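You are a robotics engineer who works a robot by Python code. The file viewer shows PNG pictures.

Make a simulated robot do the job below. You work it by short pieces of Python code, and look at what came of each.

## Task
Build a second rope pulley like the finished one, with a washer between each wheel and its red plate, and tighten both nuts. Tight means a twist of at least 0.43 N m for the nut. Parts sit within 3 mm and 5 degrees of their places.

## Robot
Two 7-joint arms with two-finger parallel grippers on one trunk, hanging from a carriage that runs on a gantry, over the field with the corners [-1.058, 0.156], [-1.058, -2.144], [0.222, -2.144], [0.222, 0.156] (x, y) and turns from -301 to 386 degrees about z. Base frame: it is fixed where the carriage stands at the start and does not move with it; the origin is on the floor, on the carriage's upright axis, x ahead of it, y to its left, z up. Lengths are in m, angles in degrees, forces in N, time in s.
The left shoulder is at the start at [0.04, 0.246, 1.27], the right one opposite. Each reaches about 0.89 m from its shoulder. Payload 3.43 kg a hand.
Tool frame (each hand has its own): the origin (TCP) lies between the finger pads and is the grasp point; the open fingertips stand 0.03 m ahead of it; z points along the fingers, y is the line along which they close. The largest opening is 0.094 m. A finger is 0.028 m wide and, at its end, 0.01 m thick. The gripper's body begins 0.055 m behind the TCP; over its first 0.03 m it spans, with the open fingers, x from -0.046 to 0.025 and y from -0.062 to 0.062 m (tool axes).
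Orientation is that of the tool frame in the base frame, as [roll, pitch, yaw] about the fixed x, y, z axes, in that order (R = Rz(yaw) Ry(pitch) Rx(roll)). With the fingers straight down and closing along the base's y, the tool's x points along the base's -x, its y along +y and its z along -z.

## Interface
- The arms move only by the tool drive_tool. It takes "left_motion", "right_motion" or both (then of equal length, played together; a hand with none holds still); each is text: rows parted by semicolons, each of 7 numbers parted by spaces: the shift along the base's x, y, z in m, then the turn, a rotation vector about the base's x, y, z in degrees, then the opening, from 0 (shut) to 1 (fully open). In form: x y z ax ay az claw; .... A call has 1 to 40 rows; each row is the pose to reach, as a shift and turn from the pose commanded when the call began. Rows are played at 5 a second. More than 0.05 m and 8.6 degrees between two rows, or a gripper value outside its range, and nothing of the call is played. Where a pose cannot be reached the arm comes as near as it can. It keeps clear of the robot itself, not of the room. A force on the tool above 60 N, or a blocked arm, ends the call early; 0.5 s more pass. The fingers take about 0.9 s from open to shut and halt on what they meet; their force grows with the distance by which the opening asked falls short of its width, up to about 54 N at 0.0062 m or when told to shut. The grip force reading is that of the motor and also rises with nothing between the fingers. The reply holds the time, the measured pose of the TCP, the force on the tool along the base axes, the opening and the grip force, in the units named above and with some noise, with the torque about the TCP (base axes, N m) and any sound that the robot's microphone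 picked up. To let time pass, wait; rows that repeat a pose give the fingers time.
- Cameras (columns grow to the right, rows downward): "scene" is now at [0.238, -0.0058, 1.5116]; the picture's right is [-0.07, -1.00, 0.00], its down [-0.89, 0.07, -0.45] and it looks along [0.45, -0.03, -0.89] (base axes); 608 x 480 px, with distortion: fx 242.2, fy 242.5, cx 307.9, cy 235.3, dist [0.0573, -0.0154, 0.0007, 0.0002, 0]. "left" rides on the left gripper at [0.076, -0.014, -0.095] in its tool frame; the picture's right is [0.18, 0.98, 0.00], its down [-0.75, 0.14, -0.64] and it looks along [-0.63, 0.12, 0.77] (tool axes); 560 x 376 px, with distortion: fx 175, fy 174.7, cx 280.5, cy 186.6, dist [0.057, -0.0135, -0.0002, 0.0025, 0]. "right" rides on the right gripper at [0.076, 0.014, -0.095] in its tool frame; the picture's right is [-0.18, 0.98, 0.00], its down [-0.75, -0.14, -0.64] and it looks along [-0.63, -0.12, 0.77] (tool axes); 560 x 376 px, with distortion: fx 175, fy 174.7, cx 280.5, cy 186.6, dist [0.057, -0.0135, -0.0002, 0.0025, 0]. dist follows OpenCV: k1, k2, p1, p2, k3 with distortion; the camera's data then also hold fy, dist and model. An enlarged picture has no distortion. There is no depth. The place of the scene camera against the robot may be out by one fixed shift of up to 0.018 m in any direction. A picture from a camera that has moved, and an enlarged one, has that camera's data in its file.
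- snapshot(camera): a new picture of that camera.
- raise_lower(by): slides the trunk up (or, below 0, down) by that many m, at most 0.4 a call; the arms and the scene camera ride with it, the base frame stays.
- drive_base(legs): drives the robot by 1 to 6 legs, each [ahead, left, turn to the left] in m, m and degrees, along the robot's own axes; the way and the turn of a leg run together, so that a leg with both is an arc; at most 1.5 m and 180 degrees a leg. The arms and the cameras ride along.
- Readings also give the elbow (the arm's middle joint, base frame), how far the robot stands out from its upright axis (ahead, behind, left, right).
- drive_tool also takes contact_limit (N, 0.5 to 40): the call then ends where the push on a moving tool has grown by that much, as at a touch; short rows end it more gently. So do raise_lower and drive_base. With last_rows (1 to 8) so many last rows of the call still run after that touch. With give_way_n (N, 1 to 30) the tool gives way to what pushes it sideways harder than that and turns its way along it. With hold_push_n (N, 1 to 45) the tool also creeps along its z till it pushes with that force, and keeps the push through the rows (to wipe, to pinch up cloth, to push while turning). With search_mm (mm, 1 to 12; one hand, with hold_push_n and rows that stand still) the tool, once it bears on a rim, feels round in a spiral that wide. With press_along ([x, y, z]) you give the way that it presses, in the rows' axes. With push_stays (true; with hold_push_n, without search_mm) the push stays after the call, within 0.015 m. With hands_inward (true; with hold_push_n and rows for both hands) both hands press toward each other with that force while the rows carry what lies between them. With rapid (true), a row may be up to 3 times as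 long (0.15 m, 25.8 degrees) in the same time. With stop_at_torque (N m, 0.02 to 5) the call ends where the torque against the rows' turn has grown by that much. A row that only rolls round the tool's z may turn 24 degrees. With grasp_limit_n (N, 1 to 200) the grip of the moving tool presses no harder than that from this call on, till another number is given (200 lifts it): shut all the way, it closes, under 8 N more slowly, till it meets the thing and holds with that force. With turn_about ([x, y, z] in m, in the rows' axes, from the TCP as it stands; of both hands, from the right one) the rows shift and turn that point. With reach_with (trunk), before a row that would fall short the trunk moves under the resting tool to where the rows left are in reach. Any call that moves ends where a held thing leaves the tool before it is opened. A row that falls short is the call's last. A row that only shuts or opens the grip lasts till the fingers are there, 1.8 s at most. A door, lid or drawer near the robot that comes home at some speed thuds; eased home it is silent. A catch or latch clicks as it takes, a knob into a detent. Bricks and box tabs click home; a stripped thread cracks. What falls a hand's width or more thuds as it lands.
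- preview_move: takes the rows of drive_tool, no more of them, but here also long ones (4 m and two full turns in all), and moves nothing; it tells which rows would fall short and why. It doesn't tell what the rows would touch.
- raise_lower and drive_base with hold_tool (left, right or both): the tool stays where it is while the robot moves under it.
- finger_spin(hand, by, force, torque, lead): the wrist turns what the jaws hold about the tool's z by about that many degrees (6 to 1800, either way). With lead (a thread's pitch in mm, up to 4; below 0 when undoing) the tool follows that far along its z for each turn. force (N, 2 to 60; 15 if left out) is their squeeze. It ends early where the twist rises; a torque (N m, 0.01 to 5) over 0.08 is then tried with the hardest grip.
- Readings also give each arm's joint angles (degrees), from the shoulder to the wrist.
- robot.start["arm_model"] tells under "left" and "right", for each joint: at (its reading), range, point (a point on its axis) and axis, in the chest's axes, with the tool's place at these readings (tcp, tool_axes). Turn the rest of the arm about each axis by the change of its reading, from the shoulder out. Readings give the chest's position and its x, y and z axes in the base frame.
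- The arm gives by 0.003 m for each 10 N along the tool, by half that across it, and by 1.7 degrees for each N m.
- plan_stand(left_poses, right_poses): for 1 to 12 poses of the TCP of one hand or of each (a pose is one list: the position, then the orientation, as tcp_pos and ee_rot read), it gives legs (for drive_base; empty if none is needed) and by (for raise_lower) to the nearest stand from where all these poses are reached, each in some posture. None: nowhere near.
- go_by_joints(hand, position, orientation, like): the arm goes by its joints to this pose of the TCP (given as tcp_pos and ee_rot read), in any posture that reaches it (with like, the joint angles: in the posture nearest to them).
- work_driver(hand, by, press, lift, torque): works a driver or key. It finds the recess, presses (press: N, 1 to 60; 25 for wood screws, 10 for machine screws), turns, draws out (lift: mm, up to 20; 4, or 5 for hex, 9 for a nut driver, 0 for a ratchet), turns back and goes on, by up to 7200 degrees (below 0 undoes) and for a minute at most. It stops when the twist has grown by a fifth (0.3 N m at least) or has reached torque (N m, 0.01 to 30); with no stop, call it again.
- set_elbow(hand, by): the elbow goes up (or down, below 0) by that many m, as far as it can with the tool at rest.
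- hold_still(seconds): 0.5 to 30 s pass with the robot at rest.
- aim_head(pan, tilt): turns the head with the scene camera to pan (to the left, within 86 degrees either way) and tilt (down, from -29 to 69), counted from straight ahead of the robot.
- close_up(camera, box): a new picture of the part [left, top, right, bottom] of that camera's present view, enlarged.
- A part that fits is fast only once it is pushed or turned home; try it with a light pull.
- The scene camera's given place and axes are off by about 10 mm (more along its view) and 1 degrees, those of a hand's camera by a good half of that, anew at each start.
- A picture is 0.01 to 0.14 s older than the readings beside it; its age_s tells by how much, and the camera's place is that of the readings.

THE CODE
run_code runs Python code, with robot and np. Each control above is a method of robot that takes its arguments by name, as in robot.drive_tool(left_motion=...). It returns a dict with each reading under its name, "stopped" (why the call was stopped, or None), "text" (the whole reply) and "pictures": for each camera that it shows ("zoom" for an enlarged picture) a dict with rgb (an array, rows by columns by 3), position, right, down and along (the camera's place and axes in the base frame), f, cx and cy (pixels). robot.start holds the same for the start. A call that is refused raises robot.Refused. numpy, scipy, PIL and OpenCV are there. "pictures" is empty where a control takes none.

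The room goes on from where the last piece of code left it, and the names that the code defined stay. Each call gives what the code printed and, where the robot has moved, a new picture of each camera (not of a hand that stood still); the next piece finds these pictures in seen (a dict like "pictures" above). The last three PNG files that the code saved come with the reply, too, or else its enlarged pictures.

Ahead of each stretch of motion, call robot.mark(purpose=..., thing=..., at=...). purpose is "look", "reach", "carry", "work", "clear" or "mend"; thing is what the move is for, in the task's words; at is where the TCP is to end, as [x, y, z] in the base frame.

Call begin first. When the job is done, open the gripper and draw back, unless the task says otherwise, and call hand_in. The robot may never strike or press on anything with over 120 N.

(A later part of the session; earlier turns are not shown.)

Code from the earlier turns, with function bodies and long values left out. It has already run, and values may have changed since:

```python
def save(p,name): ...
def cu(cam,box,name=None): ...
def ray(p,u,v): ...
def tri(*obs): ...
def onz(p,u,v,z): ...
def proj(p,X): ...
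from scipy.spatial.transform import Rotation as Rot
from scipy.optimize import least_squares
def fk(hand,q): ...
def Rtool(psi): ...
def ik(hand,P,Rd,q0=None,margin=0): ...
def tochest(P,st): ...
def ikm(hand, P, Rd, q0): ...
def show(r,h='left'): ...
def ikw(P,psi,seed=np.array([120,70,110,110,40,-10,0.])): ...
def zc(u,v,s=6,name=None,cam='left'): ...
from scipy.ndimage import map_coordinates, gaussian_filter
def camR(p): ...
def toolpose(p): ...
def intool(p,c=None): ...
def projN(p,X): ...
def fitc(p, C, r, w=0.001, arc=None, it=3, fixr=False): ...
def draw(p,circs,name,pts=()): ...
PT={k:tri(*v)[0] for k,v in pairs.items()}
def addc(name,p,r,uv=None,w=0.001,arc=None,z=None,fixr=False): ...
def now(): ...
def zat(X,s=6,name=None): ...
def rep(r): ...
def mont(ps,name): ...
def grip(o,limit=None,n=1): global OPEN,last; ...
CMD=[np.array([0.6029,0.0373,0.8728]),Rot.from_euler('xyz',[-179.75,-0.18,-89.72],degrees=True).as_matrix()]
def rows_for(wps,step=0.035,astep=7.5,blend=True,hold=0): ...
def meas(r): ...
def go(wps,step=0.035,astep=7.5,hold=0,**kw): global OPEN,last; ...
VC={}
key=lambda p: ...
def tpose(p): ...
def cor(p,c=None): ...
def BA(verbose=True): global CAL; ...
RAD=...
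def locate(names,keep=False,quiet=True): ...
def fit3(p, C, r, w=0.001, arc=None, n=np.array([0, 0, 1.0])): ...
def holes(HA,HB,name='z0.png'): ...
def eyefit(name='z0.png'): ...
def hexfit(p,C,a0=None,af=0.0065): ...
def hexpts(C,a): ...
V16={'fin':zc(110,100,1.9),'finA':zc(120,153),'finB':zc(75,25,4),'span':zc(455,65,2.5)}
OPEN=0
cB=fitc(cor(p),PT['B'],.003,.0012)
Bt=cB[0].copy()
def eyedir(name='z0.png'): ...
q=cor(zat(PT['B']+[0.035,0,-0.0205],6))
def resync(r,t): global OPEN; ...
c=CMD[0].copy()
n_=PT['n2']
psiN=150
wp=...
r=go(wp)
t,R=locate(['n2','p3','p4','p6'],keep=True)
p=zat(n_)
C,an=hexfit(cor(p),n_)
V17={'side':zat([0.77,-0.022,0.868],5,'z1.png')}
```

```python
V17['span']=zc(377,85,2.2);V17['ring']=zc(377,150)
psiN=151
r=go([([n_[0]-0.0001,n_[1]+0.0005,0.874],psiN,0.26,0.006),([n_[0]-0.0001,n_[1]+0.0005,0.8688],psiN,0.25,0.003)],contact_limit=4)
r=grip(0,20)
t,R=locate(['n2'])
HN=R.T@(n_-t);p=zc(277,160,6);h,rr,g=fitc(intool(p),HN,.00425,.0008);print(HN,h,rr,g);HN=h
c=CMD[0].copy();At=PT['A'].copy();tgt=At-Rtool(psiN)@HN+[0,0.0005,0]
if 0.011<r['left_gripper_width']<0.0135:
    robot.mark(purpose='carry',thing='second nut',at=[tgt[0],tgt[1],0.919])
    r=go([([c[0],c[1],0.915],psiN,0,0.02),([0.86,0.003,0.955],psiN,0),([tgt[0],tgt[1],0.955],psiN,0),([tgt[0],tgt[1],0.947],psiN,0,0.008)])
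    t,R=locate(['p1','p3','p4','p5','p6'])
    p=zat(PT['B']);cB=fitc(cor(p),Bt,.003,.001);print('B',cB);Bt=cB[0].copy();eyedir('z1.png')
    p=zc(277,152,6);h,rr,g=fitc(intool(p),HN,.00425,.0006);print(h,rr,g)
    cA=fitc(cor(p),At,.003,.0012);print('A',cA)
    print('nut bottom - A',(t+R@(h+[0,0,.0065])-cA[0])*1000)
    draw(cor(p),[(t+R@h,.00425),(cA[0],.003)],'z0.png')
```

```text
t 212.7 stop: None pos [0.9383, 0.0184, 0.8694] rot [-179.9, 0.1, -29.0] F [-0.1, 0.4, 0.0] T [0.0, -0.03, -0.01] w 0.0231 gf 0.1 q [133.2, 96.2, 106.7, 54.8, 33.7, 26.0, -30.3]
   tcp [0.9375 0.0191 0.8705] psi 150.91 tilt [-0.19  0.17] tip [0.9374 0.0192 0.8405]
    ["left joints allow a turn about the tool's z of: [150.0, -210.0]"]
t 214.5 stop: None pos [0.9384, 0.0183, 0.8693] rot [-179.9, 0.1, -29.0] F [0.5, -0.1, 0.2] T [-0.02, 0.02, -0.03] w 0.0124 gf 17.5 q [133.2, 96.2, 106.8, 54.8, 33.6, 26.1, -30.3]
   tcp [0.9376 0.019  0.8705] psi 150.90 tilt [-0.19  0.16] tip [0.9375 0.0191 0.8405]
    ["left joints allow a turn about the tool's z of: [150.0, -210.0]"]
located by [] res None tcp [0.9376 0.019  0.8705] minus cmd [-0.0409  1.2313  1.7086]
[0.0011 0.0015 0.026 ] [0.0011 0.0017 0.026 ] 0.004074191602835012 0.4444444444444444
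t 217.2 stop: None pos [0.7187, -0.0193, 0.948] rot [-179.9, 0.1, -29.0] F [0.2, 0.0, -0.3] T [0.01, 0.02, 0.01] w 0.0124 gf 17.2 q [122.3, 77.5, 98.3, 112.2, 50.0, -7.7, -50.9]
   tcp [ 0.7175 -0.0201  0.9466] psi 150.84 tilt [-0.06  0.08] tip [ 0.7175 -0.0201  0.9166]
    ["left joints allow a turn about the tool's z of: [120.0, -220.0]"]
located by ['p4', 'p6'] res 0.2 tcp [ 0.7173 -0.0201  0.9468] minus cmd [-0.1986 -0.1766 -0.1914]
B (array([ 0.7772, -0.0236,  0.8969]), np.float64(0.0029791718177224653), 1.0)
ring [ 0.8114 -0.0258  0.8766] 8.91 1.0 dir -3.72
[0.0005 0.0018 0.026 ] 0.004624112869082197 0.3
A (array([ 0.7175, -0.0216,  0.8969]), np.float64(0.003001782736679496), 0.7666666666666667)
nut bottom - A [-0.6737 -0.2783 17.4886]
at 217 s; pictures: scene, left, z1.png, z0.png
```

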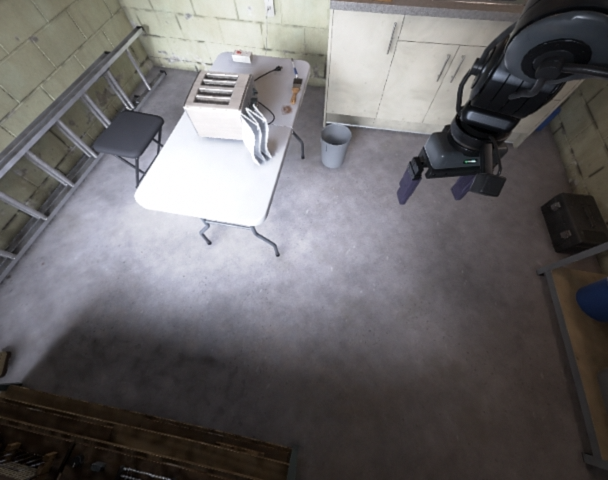

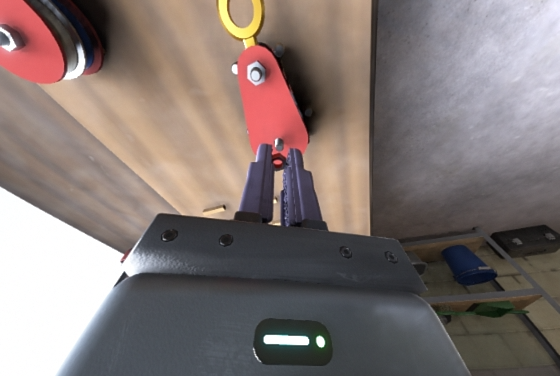

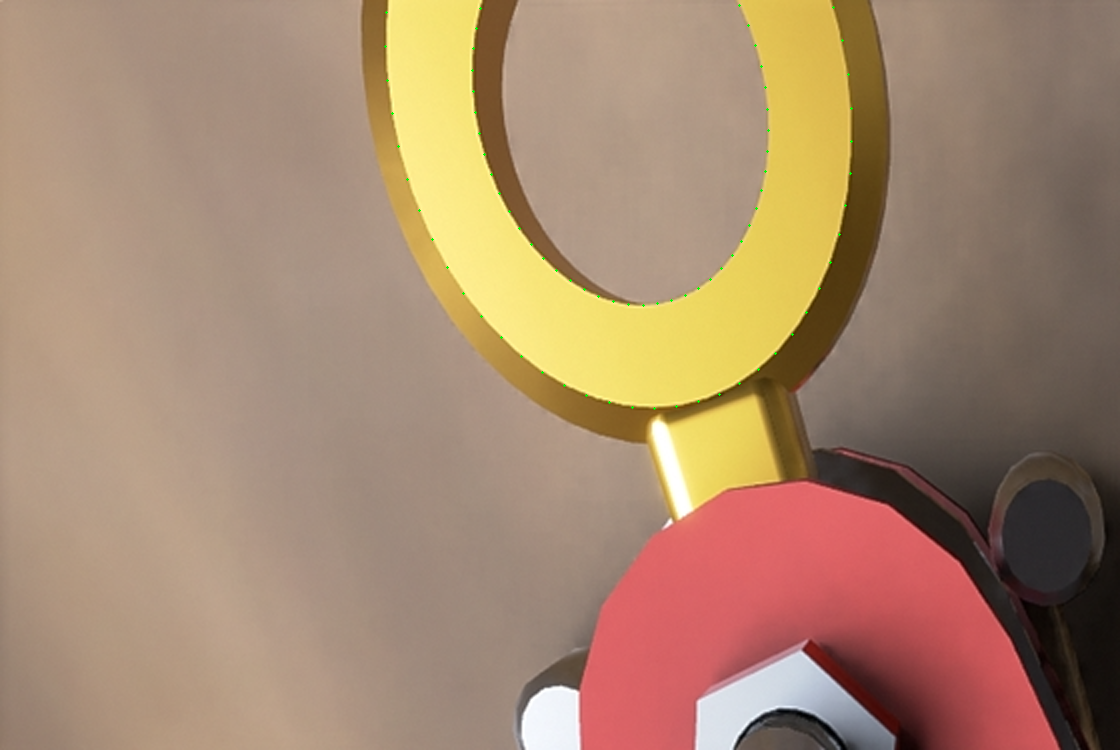

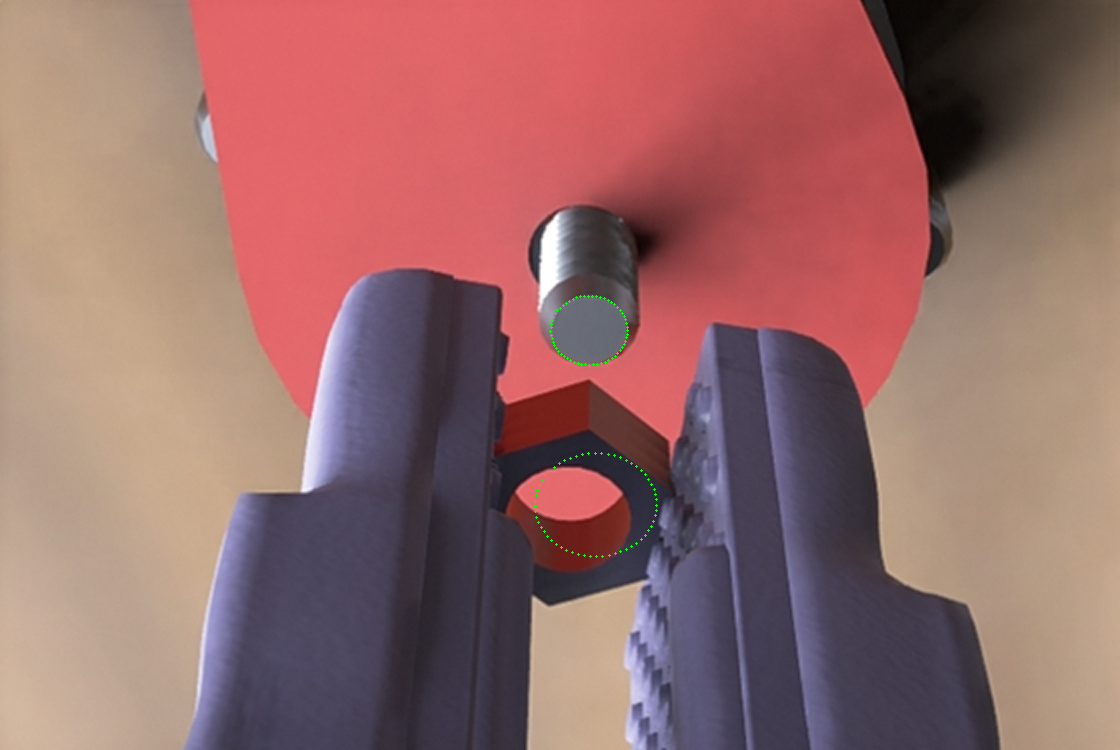

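```python
At=cA[0].copy()
HN,rr,g=fitc(intool(p),[-0.0003,0,0.025],.00425,.0006);print(HN,rr,g)
e=t+R@(HN+[0,0,.0065])-At;print(e*1000)
assert g>0.7
c=CMD[0].copy()-np.r_[e[:2],0]+[0,0.0002,0]
r=go([([c[0],c[1],0.9315],psiN,0,0.005)])
t,R=locate(['p1','p3','p4','p5','p6']);e=t+R@(HN+[0,0,.0065])-At;print(e*1000)
c=CMD[0].copy()-np.r_[e[:2],0]
r=go([(c-[0,0,0.002],psiN,0,0.002),([c[0],c[1],0.921],psiN,0,0.002),([c[0],c[1],0.9165],psiN,0,0.0007)],contact_limit=3.5)
t,R=locate(['p1','p3','p4','p5','p6'])
p=zc(277,158,6)
print('nut bottom - A',(t+R@(HN+[0,0,.0065])-At)*1000)
draw(cor(p),[(t+R@HN,.00425),(At,.003)],'z0.png')
```

```text
[-0.0004 -0.      0.025 ] 0.004330402042919117 0.8444444444444444
[-0.5914  1.7331 18.4537]
t 218.6 stop: None pos [0.7183, -0.0201, 0.9337] rot [-179.9, 0.2, -29.0] F [0.0, -0.4, 0.0] T [0.01, 0.0, -0.02] w 0.0124 gf 17.5 q [123.2, 79.1, 100.1, 110.6, 47.3, -8.0, -50.4]
   tcp [ 0.718  -0.0204  0.9322] psi 150.81 tilt [-0.26  0.1 ] tip [ 0.7178 -0.0204  0.9022]
    ["left joints allow a turn about the tool's z of: [120.0, -220.0]"]
located by [] res None tcp [ 0.718  -0.0204  0.9322] minus cmd [-0.1149  1.0545  0.6809]
[-0.0269  1.4431  3.8276]
   !! short of aim by [-0.0008  0.0008  0.004 ]
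t 221.2 stop: stopped in row 10 (left hand): the force on the tool changed by as much as was asked; the commanded pose now lies on the row's line, as far along as the tool got pos [0.718, -0.0221, 0.9209] rot [-179.9, 0.2, -29.0] F [0.2, 1.0, 0.3] T [0.02, 0.03, 0.03] w 0.0123 gf 16.7 q [124.0, 80.4, 101.5, 109.4, 45.0, -8.3, -50.2]
   tcp [ 0.7166 -0.0222  0.9201] psi 150.84 tilt [-0.25  0.1 ] tip [ 0.7165 -0.0221  0.8901]
    ["left joints allow a turn about the tool's z of: [120.0, -220.0]", "stopped in row 10 (left hand): the force on the tool changed by as much as was asked; the commanded pose now lies on the row's line, as far along as the tool got"]
located by [] res None tcp [ 0.7166 -0.0222  0.9201] minus cmd [-1.5322  0.7577 -0.4186]
nut bottom - A [-1.4099 -0.298  -8.2907]
at 221 s; pictures: scene, left, z0.png
```

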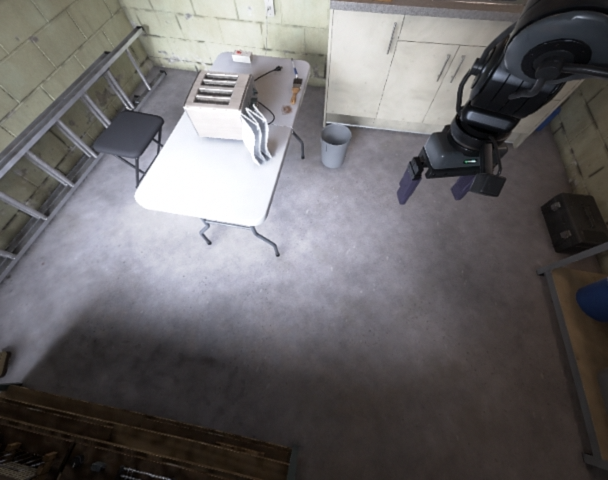

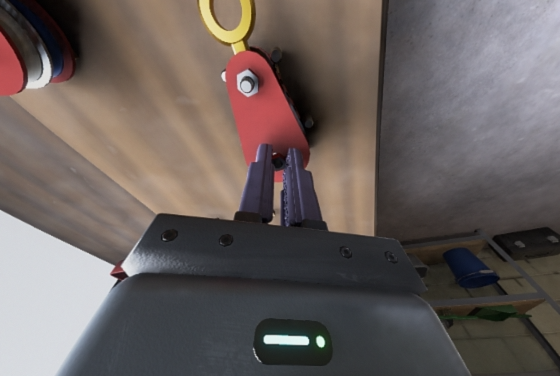

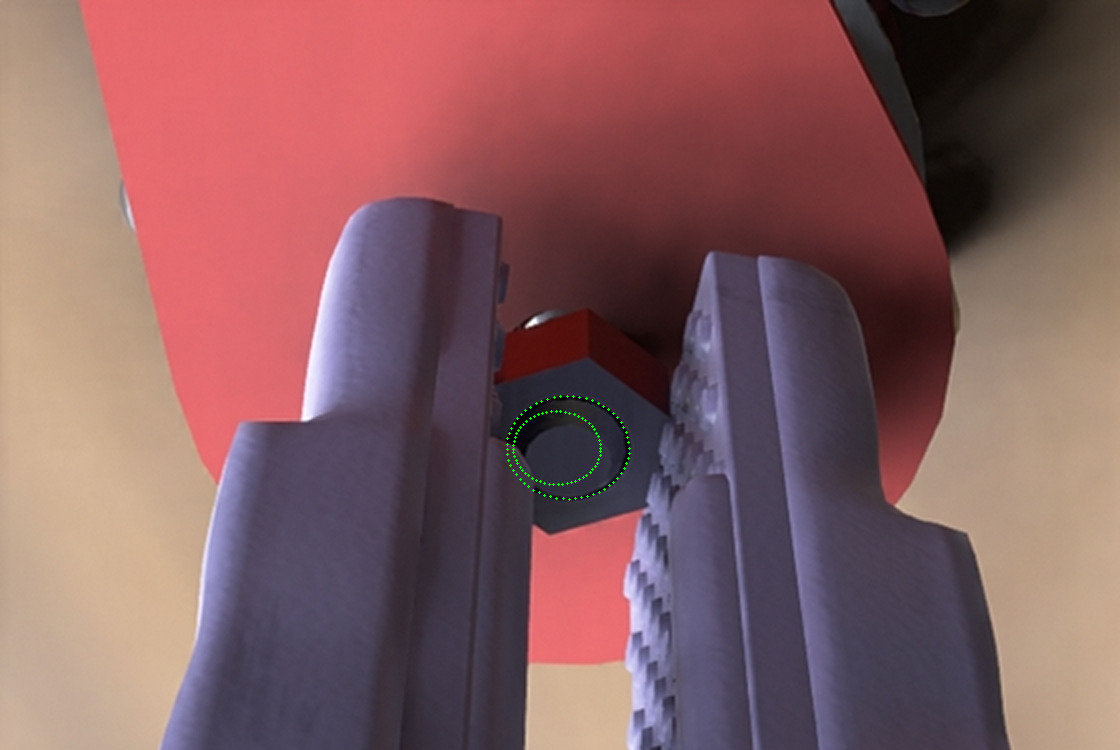

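```python
PT['Bt']=Bt.copy();RAD['Bt']=.003;PT['ring']=np.array([0.8114,-0.0258,0.8766]);RAD['ring']=.0089
t,R=locate(['p5','p6','Bt','ring'])
p=zc(277,158,6);print('nut bottom - A',(t+R@(HN+[0,0,.0065])-At)*1000)
print(fitc(cor(p),onz(cor(p),284,230,At[2]),.003,.0005))
for k in('p5','p6'):
    p=zat(PT[k]);print(k,fitc(cor(p),PT[k],.0035,.0005),PT[k])
draw(cor(p),[(PT['p6'],.0035)],'z0.png')
```

```text
located by [] res None tcp [ 0.7166 -0.0222  0.9201] minus cmd [-1.5322  0.7577 -0.4186]
nut bottom - A [-1.4099 -0.298  -8.2907]
(array([ 0.7163, -0.022 ,  0.8969]), np.float64(0.002980946372574981), 0.6666666666666666)
p5 (array([ 0.7246, -0.056 ,  0.8541]), np.float64(0.0035825356787355165), 0.3) [ 0.725  -0.0559  0.8541]
p6 (array([ 0.7819, -0.0429,  0.8541]), np.float64(0.004173469177374125), 0.6222222222222222) [ 0.7822 -0.0433  0.8541]
at 221 s; pictures: z0.png
```

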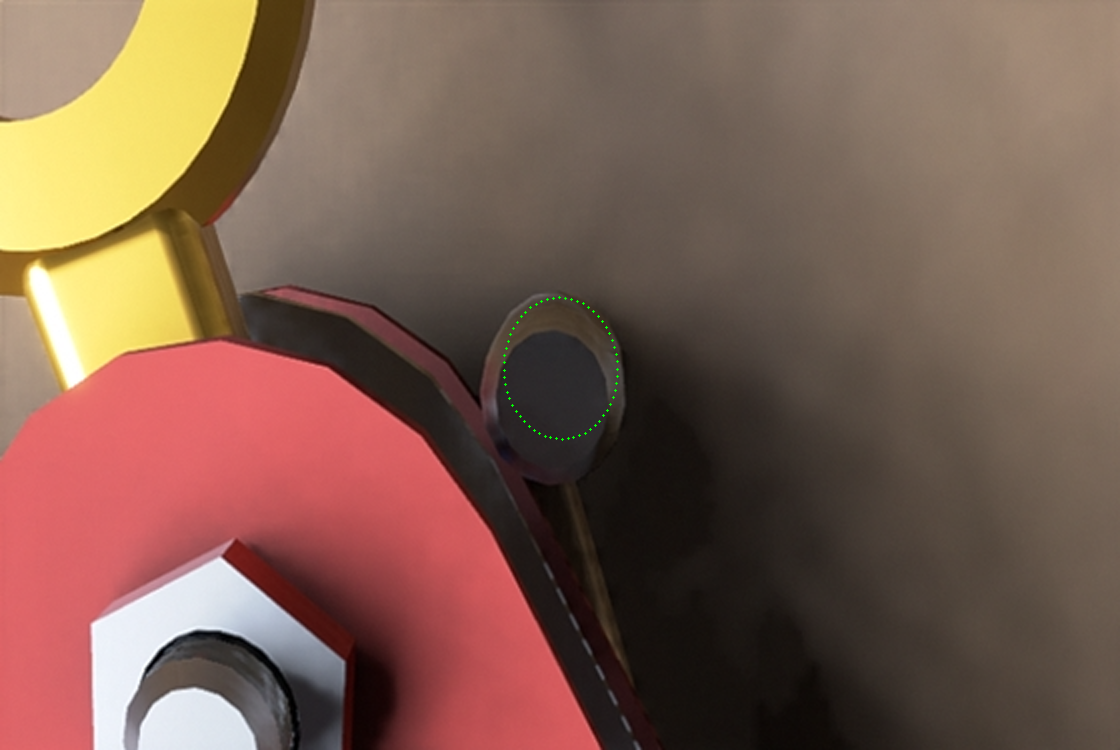

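```python
def bestc(q,C0,r,span=0.002):
    im=gaussian_filter(q['rgb'].astype(float),(1,1,0));th=np.radians(np.arange(0,360,10.));D=np.stack([np.cos(th),np.sin(th),0*th],-1)
    g=np.arange(-span,span+1e-9,0.0002);O=np.array([[a,b,0] for a in g for b in g])
    def S(rr):
        uv=projN(q,C0+O[:,None]+D[None]*rr);return np.stack([map_coordinates(im[...,c],[uv[...,1],uv[...,0]],order=1,mode='nearest') for c in range(3)],-1)
    sc=np.log(2+np.linalg.norm(S(r-.0002)-S(r+.0002),axis=-1)).mean(1)
    return fitc(q,C0+O[sc.argmax()],r,0.0004)
def locate(names,keep=False):
    p0=robot.snapshot(camera='left')['pictures']['left']; k0=key(p0); good=[];VC.pop(k0,None)
    for n in names:
        u,v=proj(cor(p0),PT[n])
        if 8<u<552 and 5<v<240:
            p=zc(u,v,6)
            try: C,rr,g=bestc(cor(p),PT[n],RAD[n],0.0028)
            except Exception: continue
            if g>0.7 and abs(rr-RAD[n])<0.0002: good.append((n,p,projN(cor(p),C)))
    def f(d):
        VC[k0]=d
        return np.concatenate([(projN(cor(p),PT[n])-uv)/0.8 for n,p,uv in good]+[d[:3]/0.0006,d[3:]/0.0008])
    s=least_squares(f,np.zeros(6),x_scale=0.001,loss='soft_l1',f_scale=2.5); VC[k0]=s.x.copy()
    t,R=tpose(p0)
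    print('located by',[g[0] for g in good],'res',abs(s.fun[:-6]).max().round(1) if good else None,'tcp',t,'minus cmd',(t-CMD[0])*1000)
    return t,R
t,R=locate(['p5','p6','Bt','ring'])
p=zc(277,158,6);print('nut bottom - A',(t+R@(HN+[0,0,.0065])-At)*1000)
print(bestc(cor(p),At,.003));save(p,'z0.png')
```

```text
located by ['p6', 'Bt'] res 1.4 tcp [ 0.7177 -0.0233  0.92  ] minus cmd [-0.3948 -0.3285 -0.521 ]
nut bottom - A [-0.2569 -1.3824 -8.3932]
(array([ 0.7175, -0.0231,  0.8969]), np.float64(0.0029654013125582296), 0.7)
at 221 s; pictures: z0.png
```

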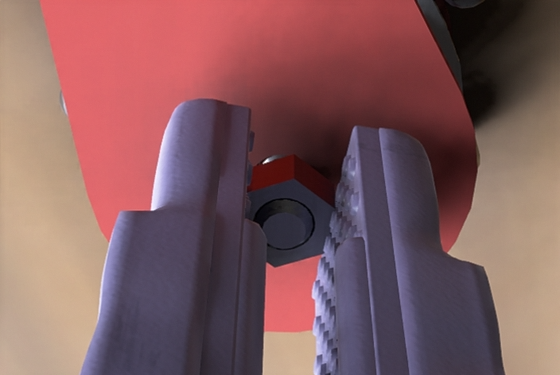

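```python
CMD[0][2]=0.9197;c=CMD[0].copy()+[0.0003,0.0010,0]
r=go([(c,psiN,0,0.001),(c-[0,0,0.0035],psiN,0,0.0007)],contact_limit=3.5)
t,R=locate(['p5','p6','Bt','ring'])
p=zc(277,158,6);print('nut bottom - A',(t+R@(HN+[0,0,.0065])-At)*1000)
print(bestc(cor(p),At,.003));draw(cor(p),[(t+R@HN,.00425)],'z0.png')
```

```text
!! short of aim by [-0.0008 -0.0003  0.0043]
t 222.7 stop: stopped in row 5 (left hand): the force on the tool changed by as much as was asked; the commanded pose now lies on the row's line, as far along as the tool got pos [0.7182, -0.0225, 0.921] rot [-179.9, 0.2, -29.0] F [-0.5, -0.3, 0.6] T [0.02, 0.03, -0.01] w 0.0123 gf 16.9 q [124.0, 80.4, 101.5, 109.3, 45.0, -8.2, -50.1]
   tcp [ 0.7171 -0.022   0.92  ] psi 150.84 tilt [-0.26  0.1 ] tip [ 0.7169 -0.0219  0.89  ]
    ["left joints allow a turn about the tool's z of: [120.0, -220.0]", "stopped in row 5 (left hand): the force on the tool changed by as much as was asked; the commanded pose now lies on the row's line, as far along as the tool got"]
located by ['p6', 'Bt', 'ring'] res 8.9 tcp [ 0.7178 -0.0232  0.9194] minus cmd [-0.6353 -1.3028 -1.12  ]
nut bottom - A [-0.1994 -1.3591 -8.9827]
(array([ 0.7179, -0.0232,  0.8969]), np.float64(0.0029719051768517944), 0.6444444444444445)
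at 223 s; pictures: scene, z0.png
```

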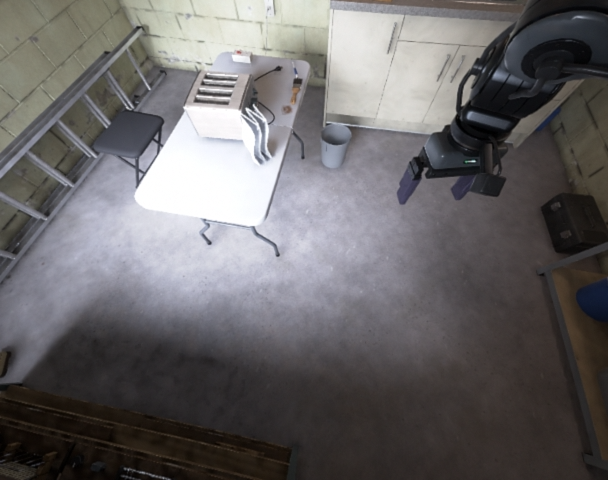

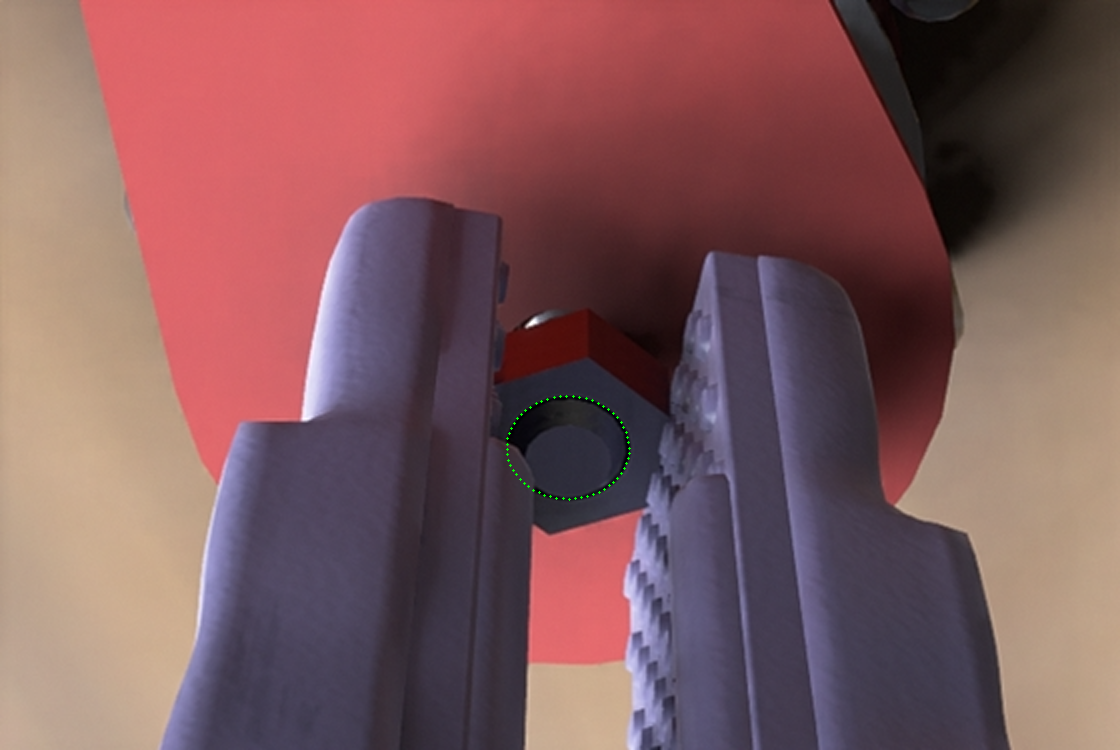

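```python
robot.mark(purpose='work',thing='second nut',at=[c[0],c[1],0.914])
r=robot.finger_spin(hand='left',by=360,force=15,lead=1.25);rep(r)
t,R=locate(['p4','p5','p6','Bt'])
p=zc(277,158,6);print(bestc(cor(p),At,.003),bestc(intool(p),HN,.00425,.001));draw(cor(p),[(t+R@HN,.00425)],'z0.png')
```

```text
t 239.8 stop: None pos [0.7189, -0.0214, 0.9199] rot [-179.9, 0.0, -29.6] F [-0.8, -0.2, 0.1] T [-0.02, 0.02, 0.0] w 0.0213 gf 0.1 q [125.3, 80.8, 100.5, 109.1, 44.7, -8.5, -50.8]
   tcp [ 0.72   -0.0219  0.9182] psi 150.41 tilt [0.04 0.12] tip [ 0.72   -0.0218  0.8882]
    ['fingers rolled: 360.0', 'strokes: 4']
located by ['p6', 'Bt'] res 16.4 tcp [ 0.7175 -0.023   0.9182] minus cmd [-0.8926 -1.0364 -2.2609]
(array([ 0.7178, -0.023 ,  0.8969]), np.float64(0.002957878660019189), 0.9444444444444444) (array([-0.0004, -0.0001,  0.025 ]), np.float64(0.004223037290369824), 0.5333333333333333)
at 240 s; pictures: scene, left, z0.png
```

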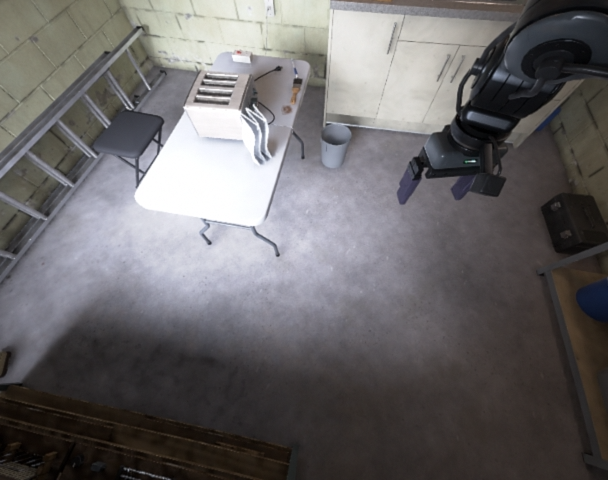

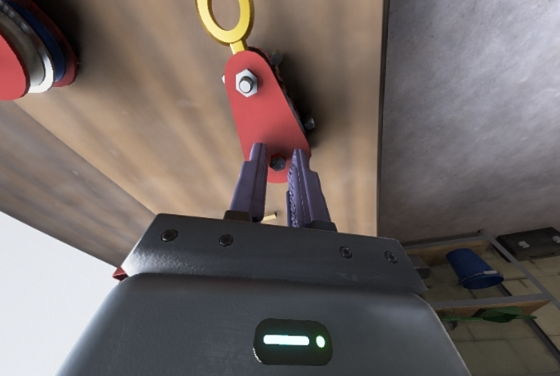

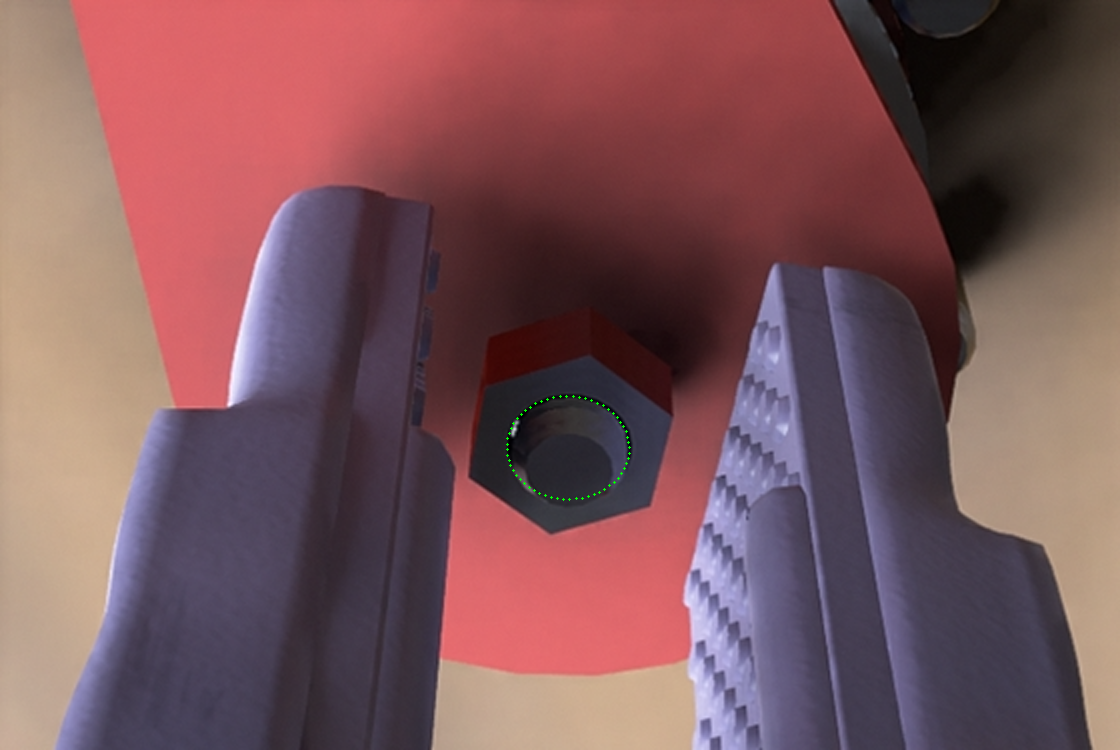

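```python
r=robot.finger_spin(hand='left',by=1620,force=15,lead=1.25,torque=0.55);rep(r)
t,R=locate(['p1','p2','p3','p4','p5','p6'])
p=zat(At,6);cA=bestc(cor(p),At,.003);print(cA);At=cA[0].copy()
C,an=hexfit(cor(p),np.r_[At[:2],0.8895]);print(C,an);draw(cor(p),[(At,.003)],'z0.png',hexpts(C,an))
p=zat(Bt,6);cB=bestc(cor(p),Bt,.003);print(cB);Bt=cB[0].copy();print(hexfit(cor(p),np.r_[Bt[:2],0.8895]))
try: eyedir('z1.png')
except Exception as ex: print(ex)
```

```text
t 297.8 stop: the twist at the wrist rose to the torque asked for pos [0.7164, -0.0216, 0.9144] rot [-179.7, -0.3, -19.7] F [-0.2, 0.5, 0.0] T [-0.02, 0.01, -0.01] w 0.021 gf 0.0 q [128.0, 81.5, 98.8, 108.8, 43.9, -8.8, -41.3]
   tcp [ 0.7176 -0.0218  0.9152] psi 160.30 tilt [0.42 0.06] tip [ 0.7178 -0.0217  0.8852]
    ['fingers rolled: 1070.0', 'strokes: 10', 'stopped: the twist at the wrist rose to the torque asked for']
located by ['p4', 'p5', 'p6'] res 0.4 tcp [ 0.718  -0.0219  0.9141] minus cmd [-0.4549  0.0257 -6.3593]
(array([ 0.7185, -0.0217,  0.8969]), np.float64(0.002968225637865525), 0.9888888888888889)
[ 0.7179 -0.0216  0.8895] 12.585115736687023
(array([ 0.7783, -0.0233,  0.8969]), np.float64(0.0029860910032210087), 1.0)
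(array([ 0.7783, -0.0233,  0.8895]), np.float64(2.950203262970823))
ring [ 0.8127 -0.0252  0.8766] 8.95 1.0 dir -3.24
at 298 s; pictures: scene, left, z0.png, z1.png
```

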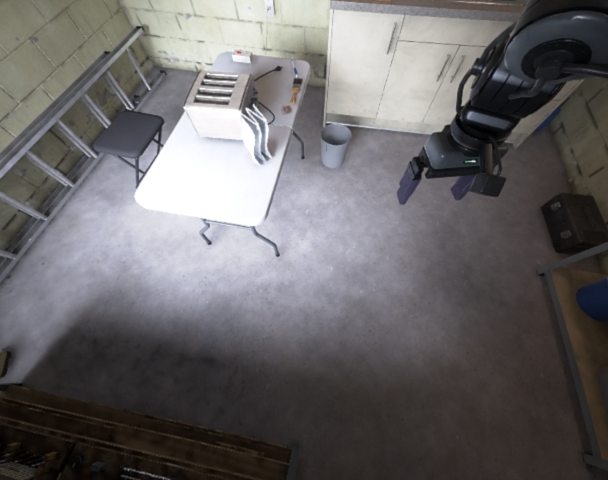

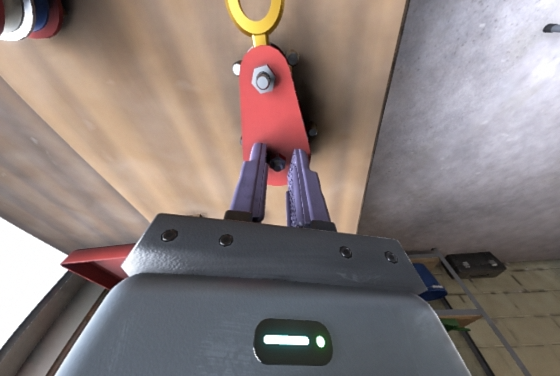

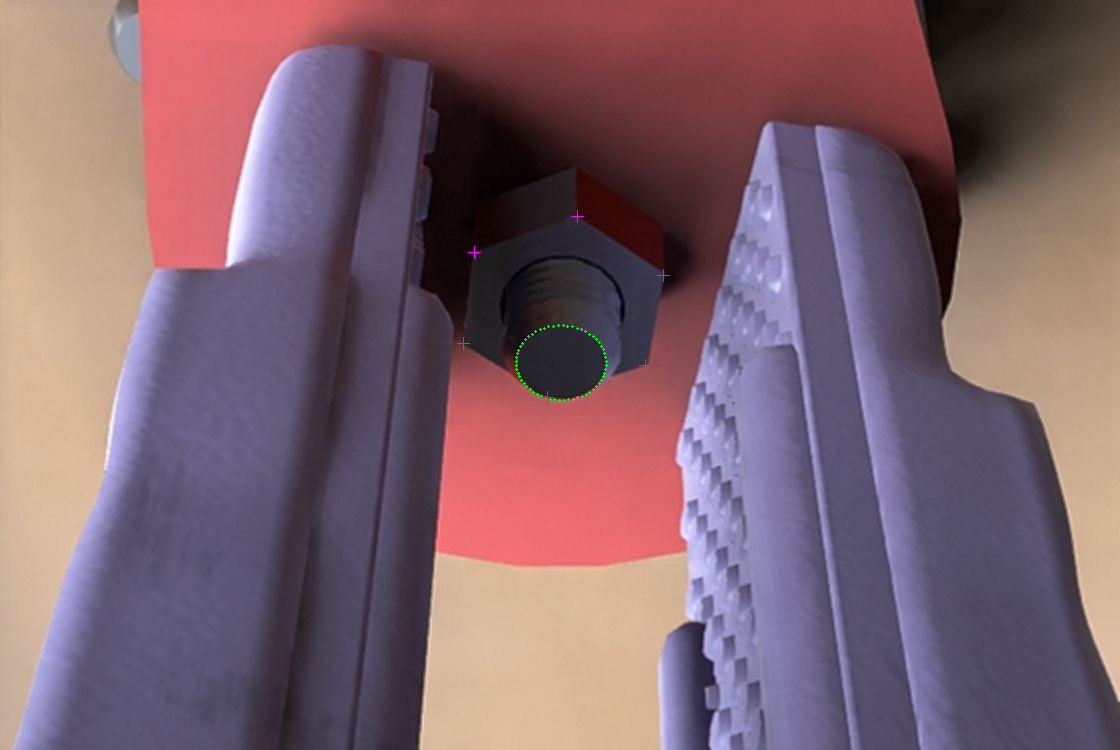

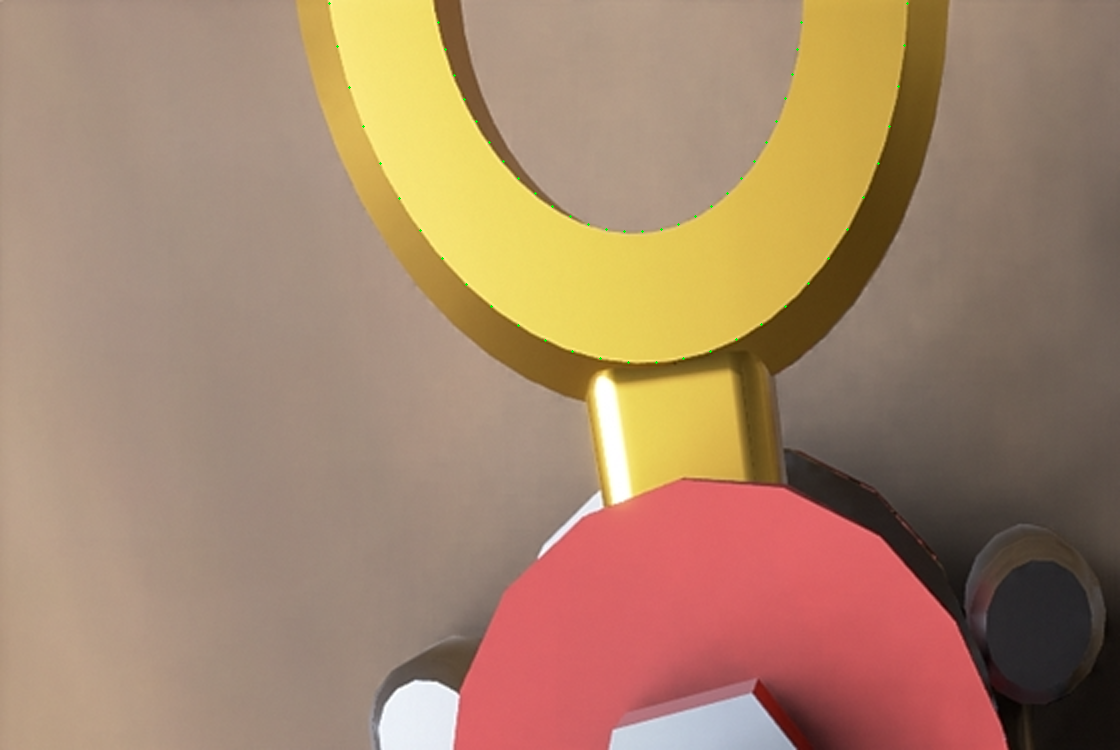

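```python
def protr(p,uv,name,ztop=0.8969):
    q=cor(p);C,rr,g=bestc(q,onz(q,*uv,ztop),.003,.001);out=[]
    for z in (0.889,0.890,0.891):
        H_,a=hexfit(q,np.r_[C[:2],z]);o,d=ray(q,*projN(q,H_))
        s=((C-o)[:2]@d[:2])/(d[:2]@d[:2]);X=o+s*d;out.append((round((C[2]-X[2])*1000,2),round(np.linalg.norm((X-C)[:2])*1000,2),round(a,1)))
        if z==0.890: keep=(X,a)
    print(name,C,round(rr*1000,2),g,out);draw(q,[(C,.003)],name,hexpts(*keep)+hexpts(keep[0]-[0,0,.0065],keep[1]))
pA=zat(At,6);protr(pA,projN(cor(pA),At),'z0.png')
for k,x,nm in (('finA',0.8474,'z1.png'),('finB',0.9074,'z2.png')):
    protr(V16[k],projN(cor(V16[k]),np.array([x,0.1274,0.8969])),nm)
```

```text
z0.png [ 0.7185 -0.0218  0.8969] 2.95 1.0 [(np.float64(6.51), np.float64(0.03), np.float64(13.0)), (np.float64(6.49), np.float64(0.01), np.float64(12.8)), (np.float64(6.46), np.float64(0.01), np.float64(12.5))]
z1.png [0.8475 0.1273 0.8969] 3.0 1.0 [(np.float64(7.12), np.float64(0.06), np.float64(13.0)), (np.float64(6.59), np.float64(0.02), np.float64(59.7)), (np.float64(6.55), np.float64(0.03), np.float64(59.5))]
z2.png [0.9075 0.1274 0.8969] 3.02 1.0 [(np.float64(7.33), np.float64(0.41), np.float64(16.2)), (np.float64(6.65), np.float64(0.04), np.float64(59.4)), (np.float64(6.61), np.float64(0.04), np.float64(59.1))]
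at 298 s; pictures: z0.png, z1.png, z2.png
```

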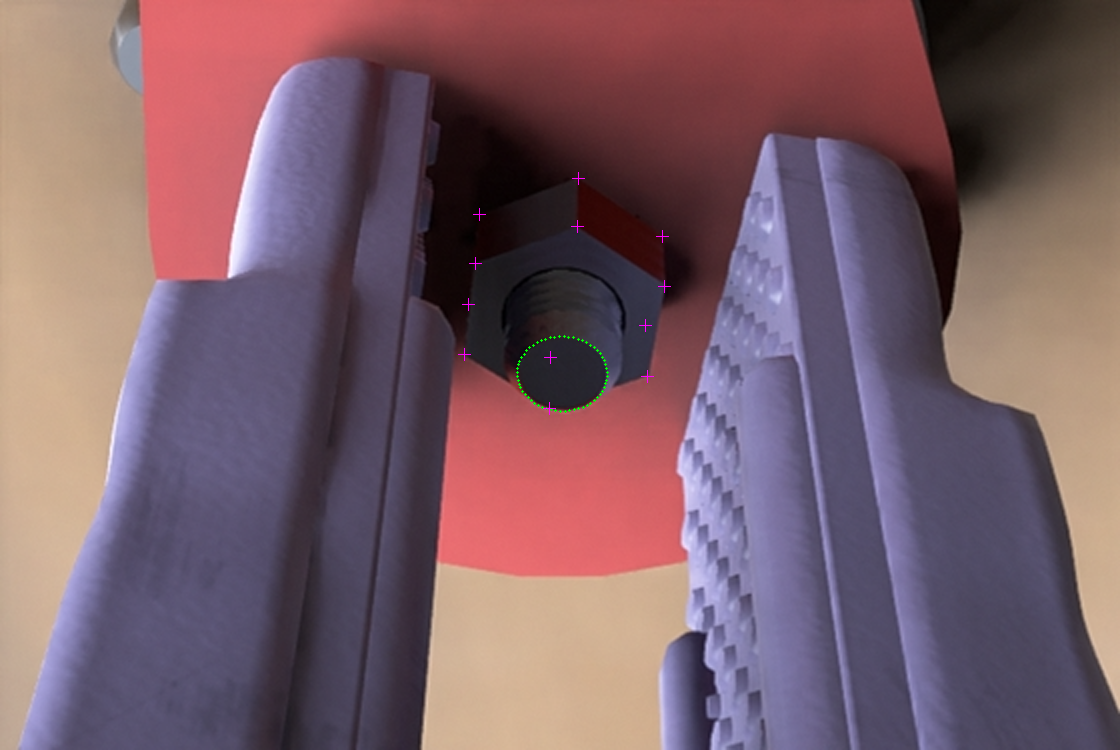

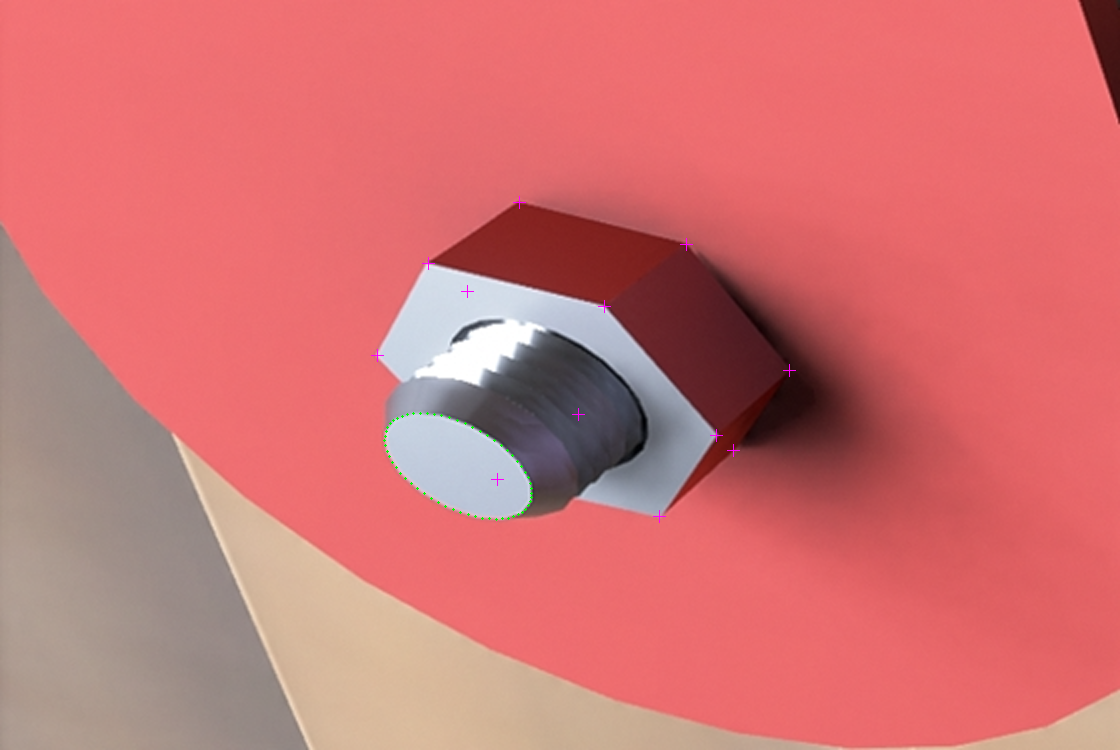

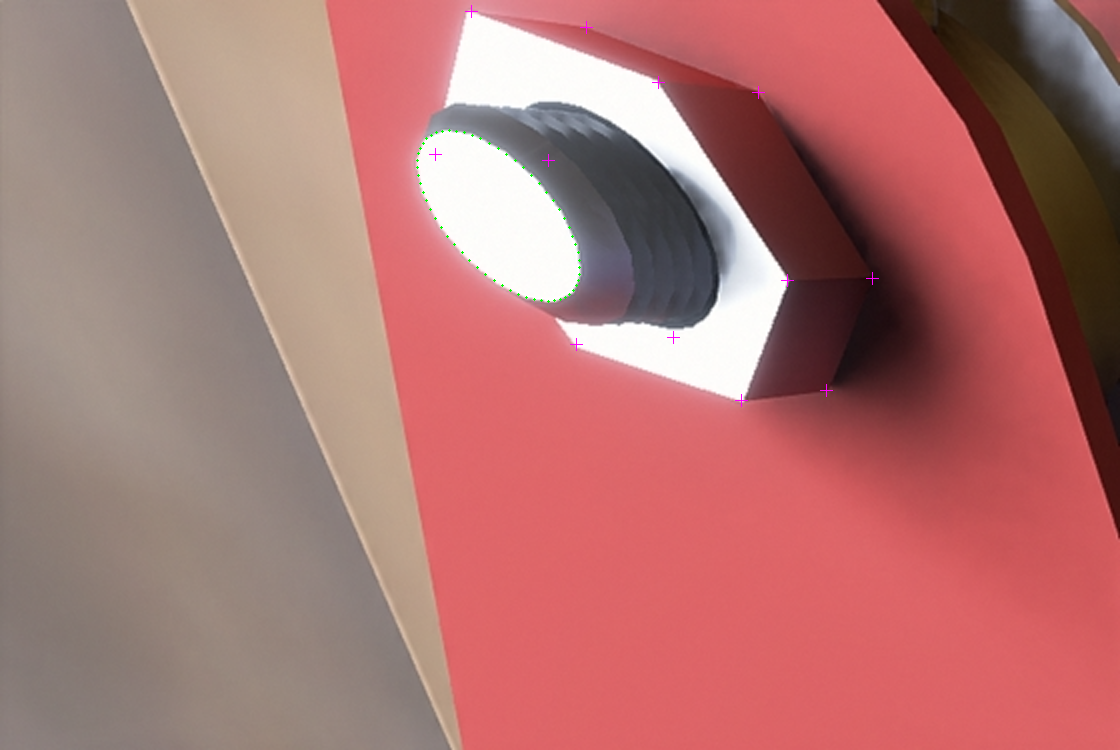

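```python
resync(r,t);c=CMD[0].copy();psiB=152.9
tb=np.r_[Bt[:2],0]+[0,0.0005,0.9138]
robot.mark(purpose='reach',thing='first nut',at=[float(x) for x in tb])
r=go([([c[0],c[1],0.942],160,0.26,0.012),([tb[0],tb[1],0.942],psiB,0.26,0.018),([tb[0],tb[1],0.92],psiB,0.26,0.009),(tb,psiB,0.24,0.004)])
t,R=locate(['p3','p4','p5','p6'])
pB=zat(Bt,6);protr(pB,projN(cor(pB),Bt),'z0.png');print('bolt in tool',R.T@(Bt-t))
```

```text
t 300.5 stop: None pos [0.7782, -0.0238, 0.9156] rot [-180.0, 0.1, -27.2] F [0.0, -0.4, -0.6] T [-0.01, -0.05, 0.0] w 0.0238 gf 0.0 q [127.9, 79.3, 100.7, 100.7, 41.5, -1.4, -41.2]
   tcp [ 0.7786 -0.0248  0.9134] psi 152.81 tilt [-0.15  0.1 ] tip [ 0.7786 -0.0247  0.8834]
    ["left joints allow a turn about the tool's z of: [130.0, -210.0]"]
located by ['p6'] res 0.4 tcp [ 0.7776 -0.0238  0.9139] minus cmd [-0.6785 -1.0866  0.0698]
z0.png [ 0.7788 -0.0236  0.8969] 2.95 0.9555555555555556 [(np.float64(7.22), np.float64(0.01), np.float64(1.1)), (np.float64(7.21), np.float64(0.01), np.float64(0.7)), (np.float64(6.1), np.float64(0.19), np.float64(15.1))]
bolt in tool [ 0.0004 -0.0008  0.017 ]
at 301 s; pictures: scene, left, z0.png
```

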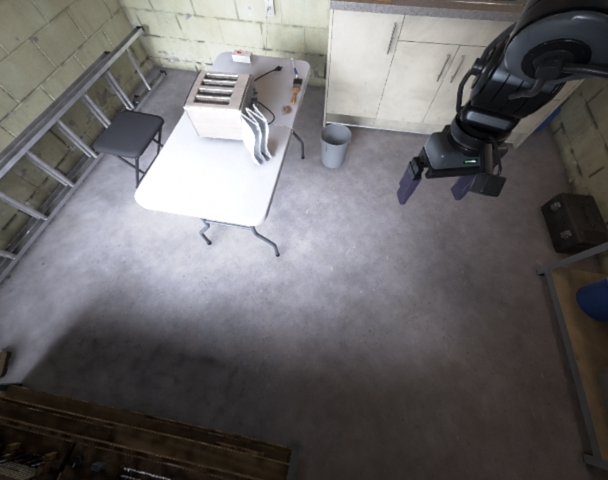

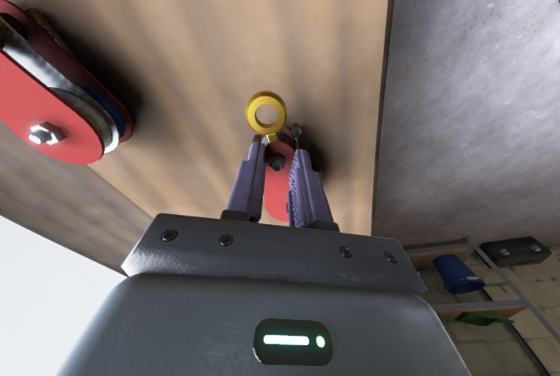

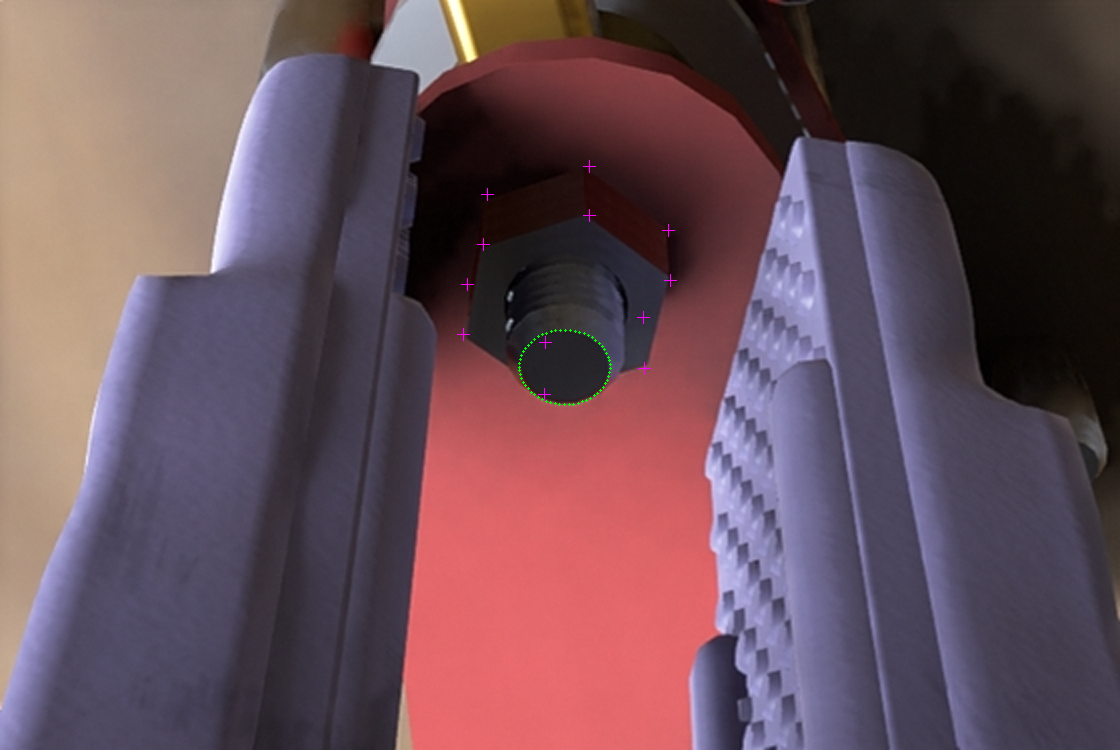

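```python
robot.mark(purpose='work',thing='first nut',at=[float(x) for x in tb])
r=robot.drive_tool(left_motion='0.001 0.0003 0.0003 0 0 -1 0.24; 0.001 0.0003 0.0003 0 0 -1 0',grasp_limit_n=200);CMD[0]=CMD[0]+[0.001,0.0003,0.0003];OPEN=0;rep(r)
def twist(deg,lim,st=1.0):
    n=int(round(deg/st));rows=['0 0 0 0 0 %.2f 0'%(-st*(i+1)) for i in range(n)]
    r=robot.drive_tool(left_motion='; '.join(rows+[rows[-1]]*2),stop_at_torque=lim);rep(r);return r
r=twist(12,0.58)
p=zc(277,150,4,'z0.png')
```

```text
t 301.4 stop: None pos [0.7788, -0.0229, 0.9152] rot [180.0, 0.2, -28.2] F [0.3, -0.6, 0.3] T [0.07, 0.0, 0.01] w 0.012 gf 54.0 q [127.8, 79.3, 100.8, 100.5, 41.5, -1.2, -41.9]
   tcp [ 0.779  -0.0228  0.9144] psi 151.96 tilt [-0.2   0.05] tip [ 0.7789 -0.0227  0.8844]
    ["left joints allow a turn about the tool's z of: [130.0, -210.0]"]
t 305.5 stop: None pos [0.7786, -0.0236, 0.9153] rot [179.8, 0.0, -39.3] F [-1.6, -1.1, 0.7] T [-0.02, 0.01, 0.41] w 0.0124 gf 54.2 q [126.9, 79.4, 101.3, 100.4, 42.1, -1.3, -53.1]
   tcp [ 0.7786 -0.0228  0.9147] psi 140.66 tilt [-0.16 -0.2 ] tip [ 0.7785 -0.0229  0.8847]
    ["left joints allow a turn about the tool's z of: [120.0, -230.0]"]
at 306 s; pictures: scene, left, z0.png
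```

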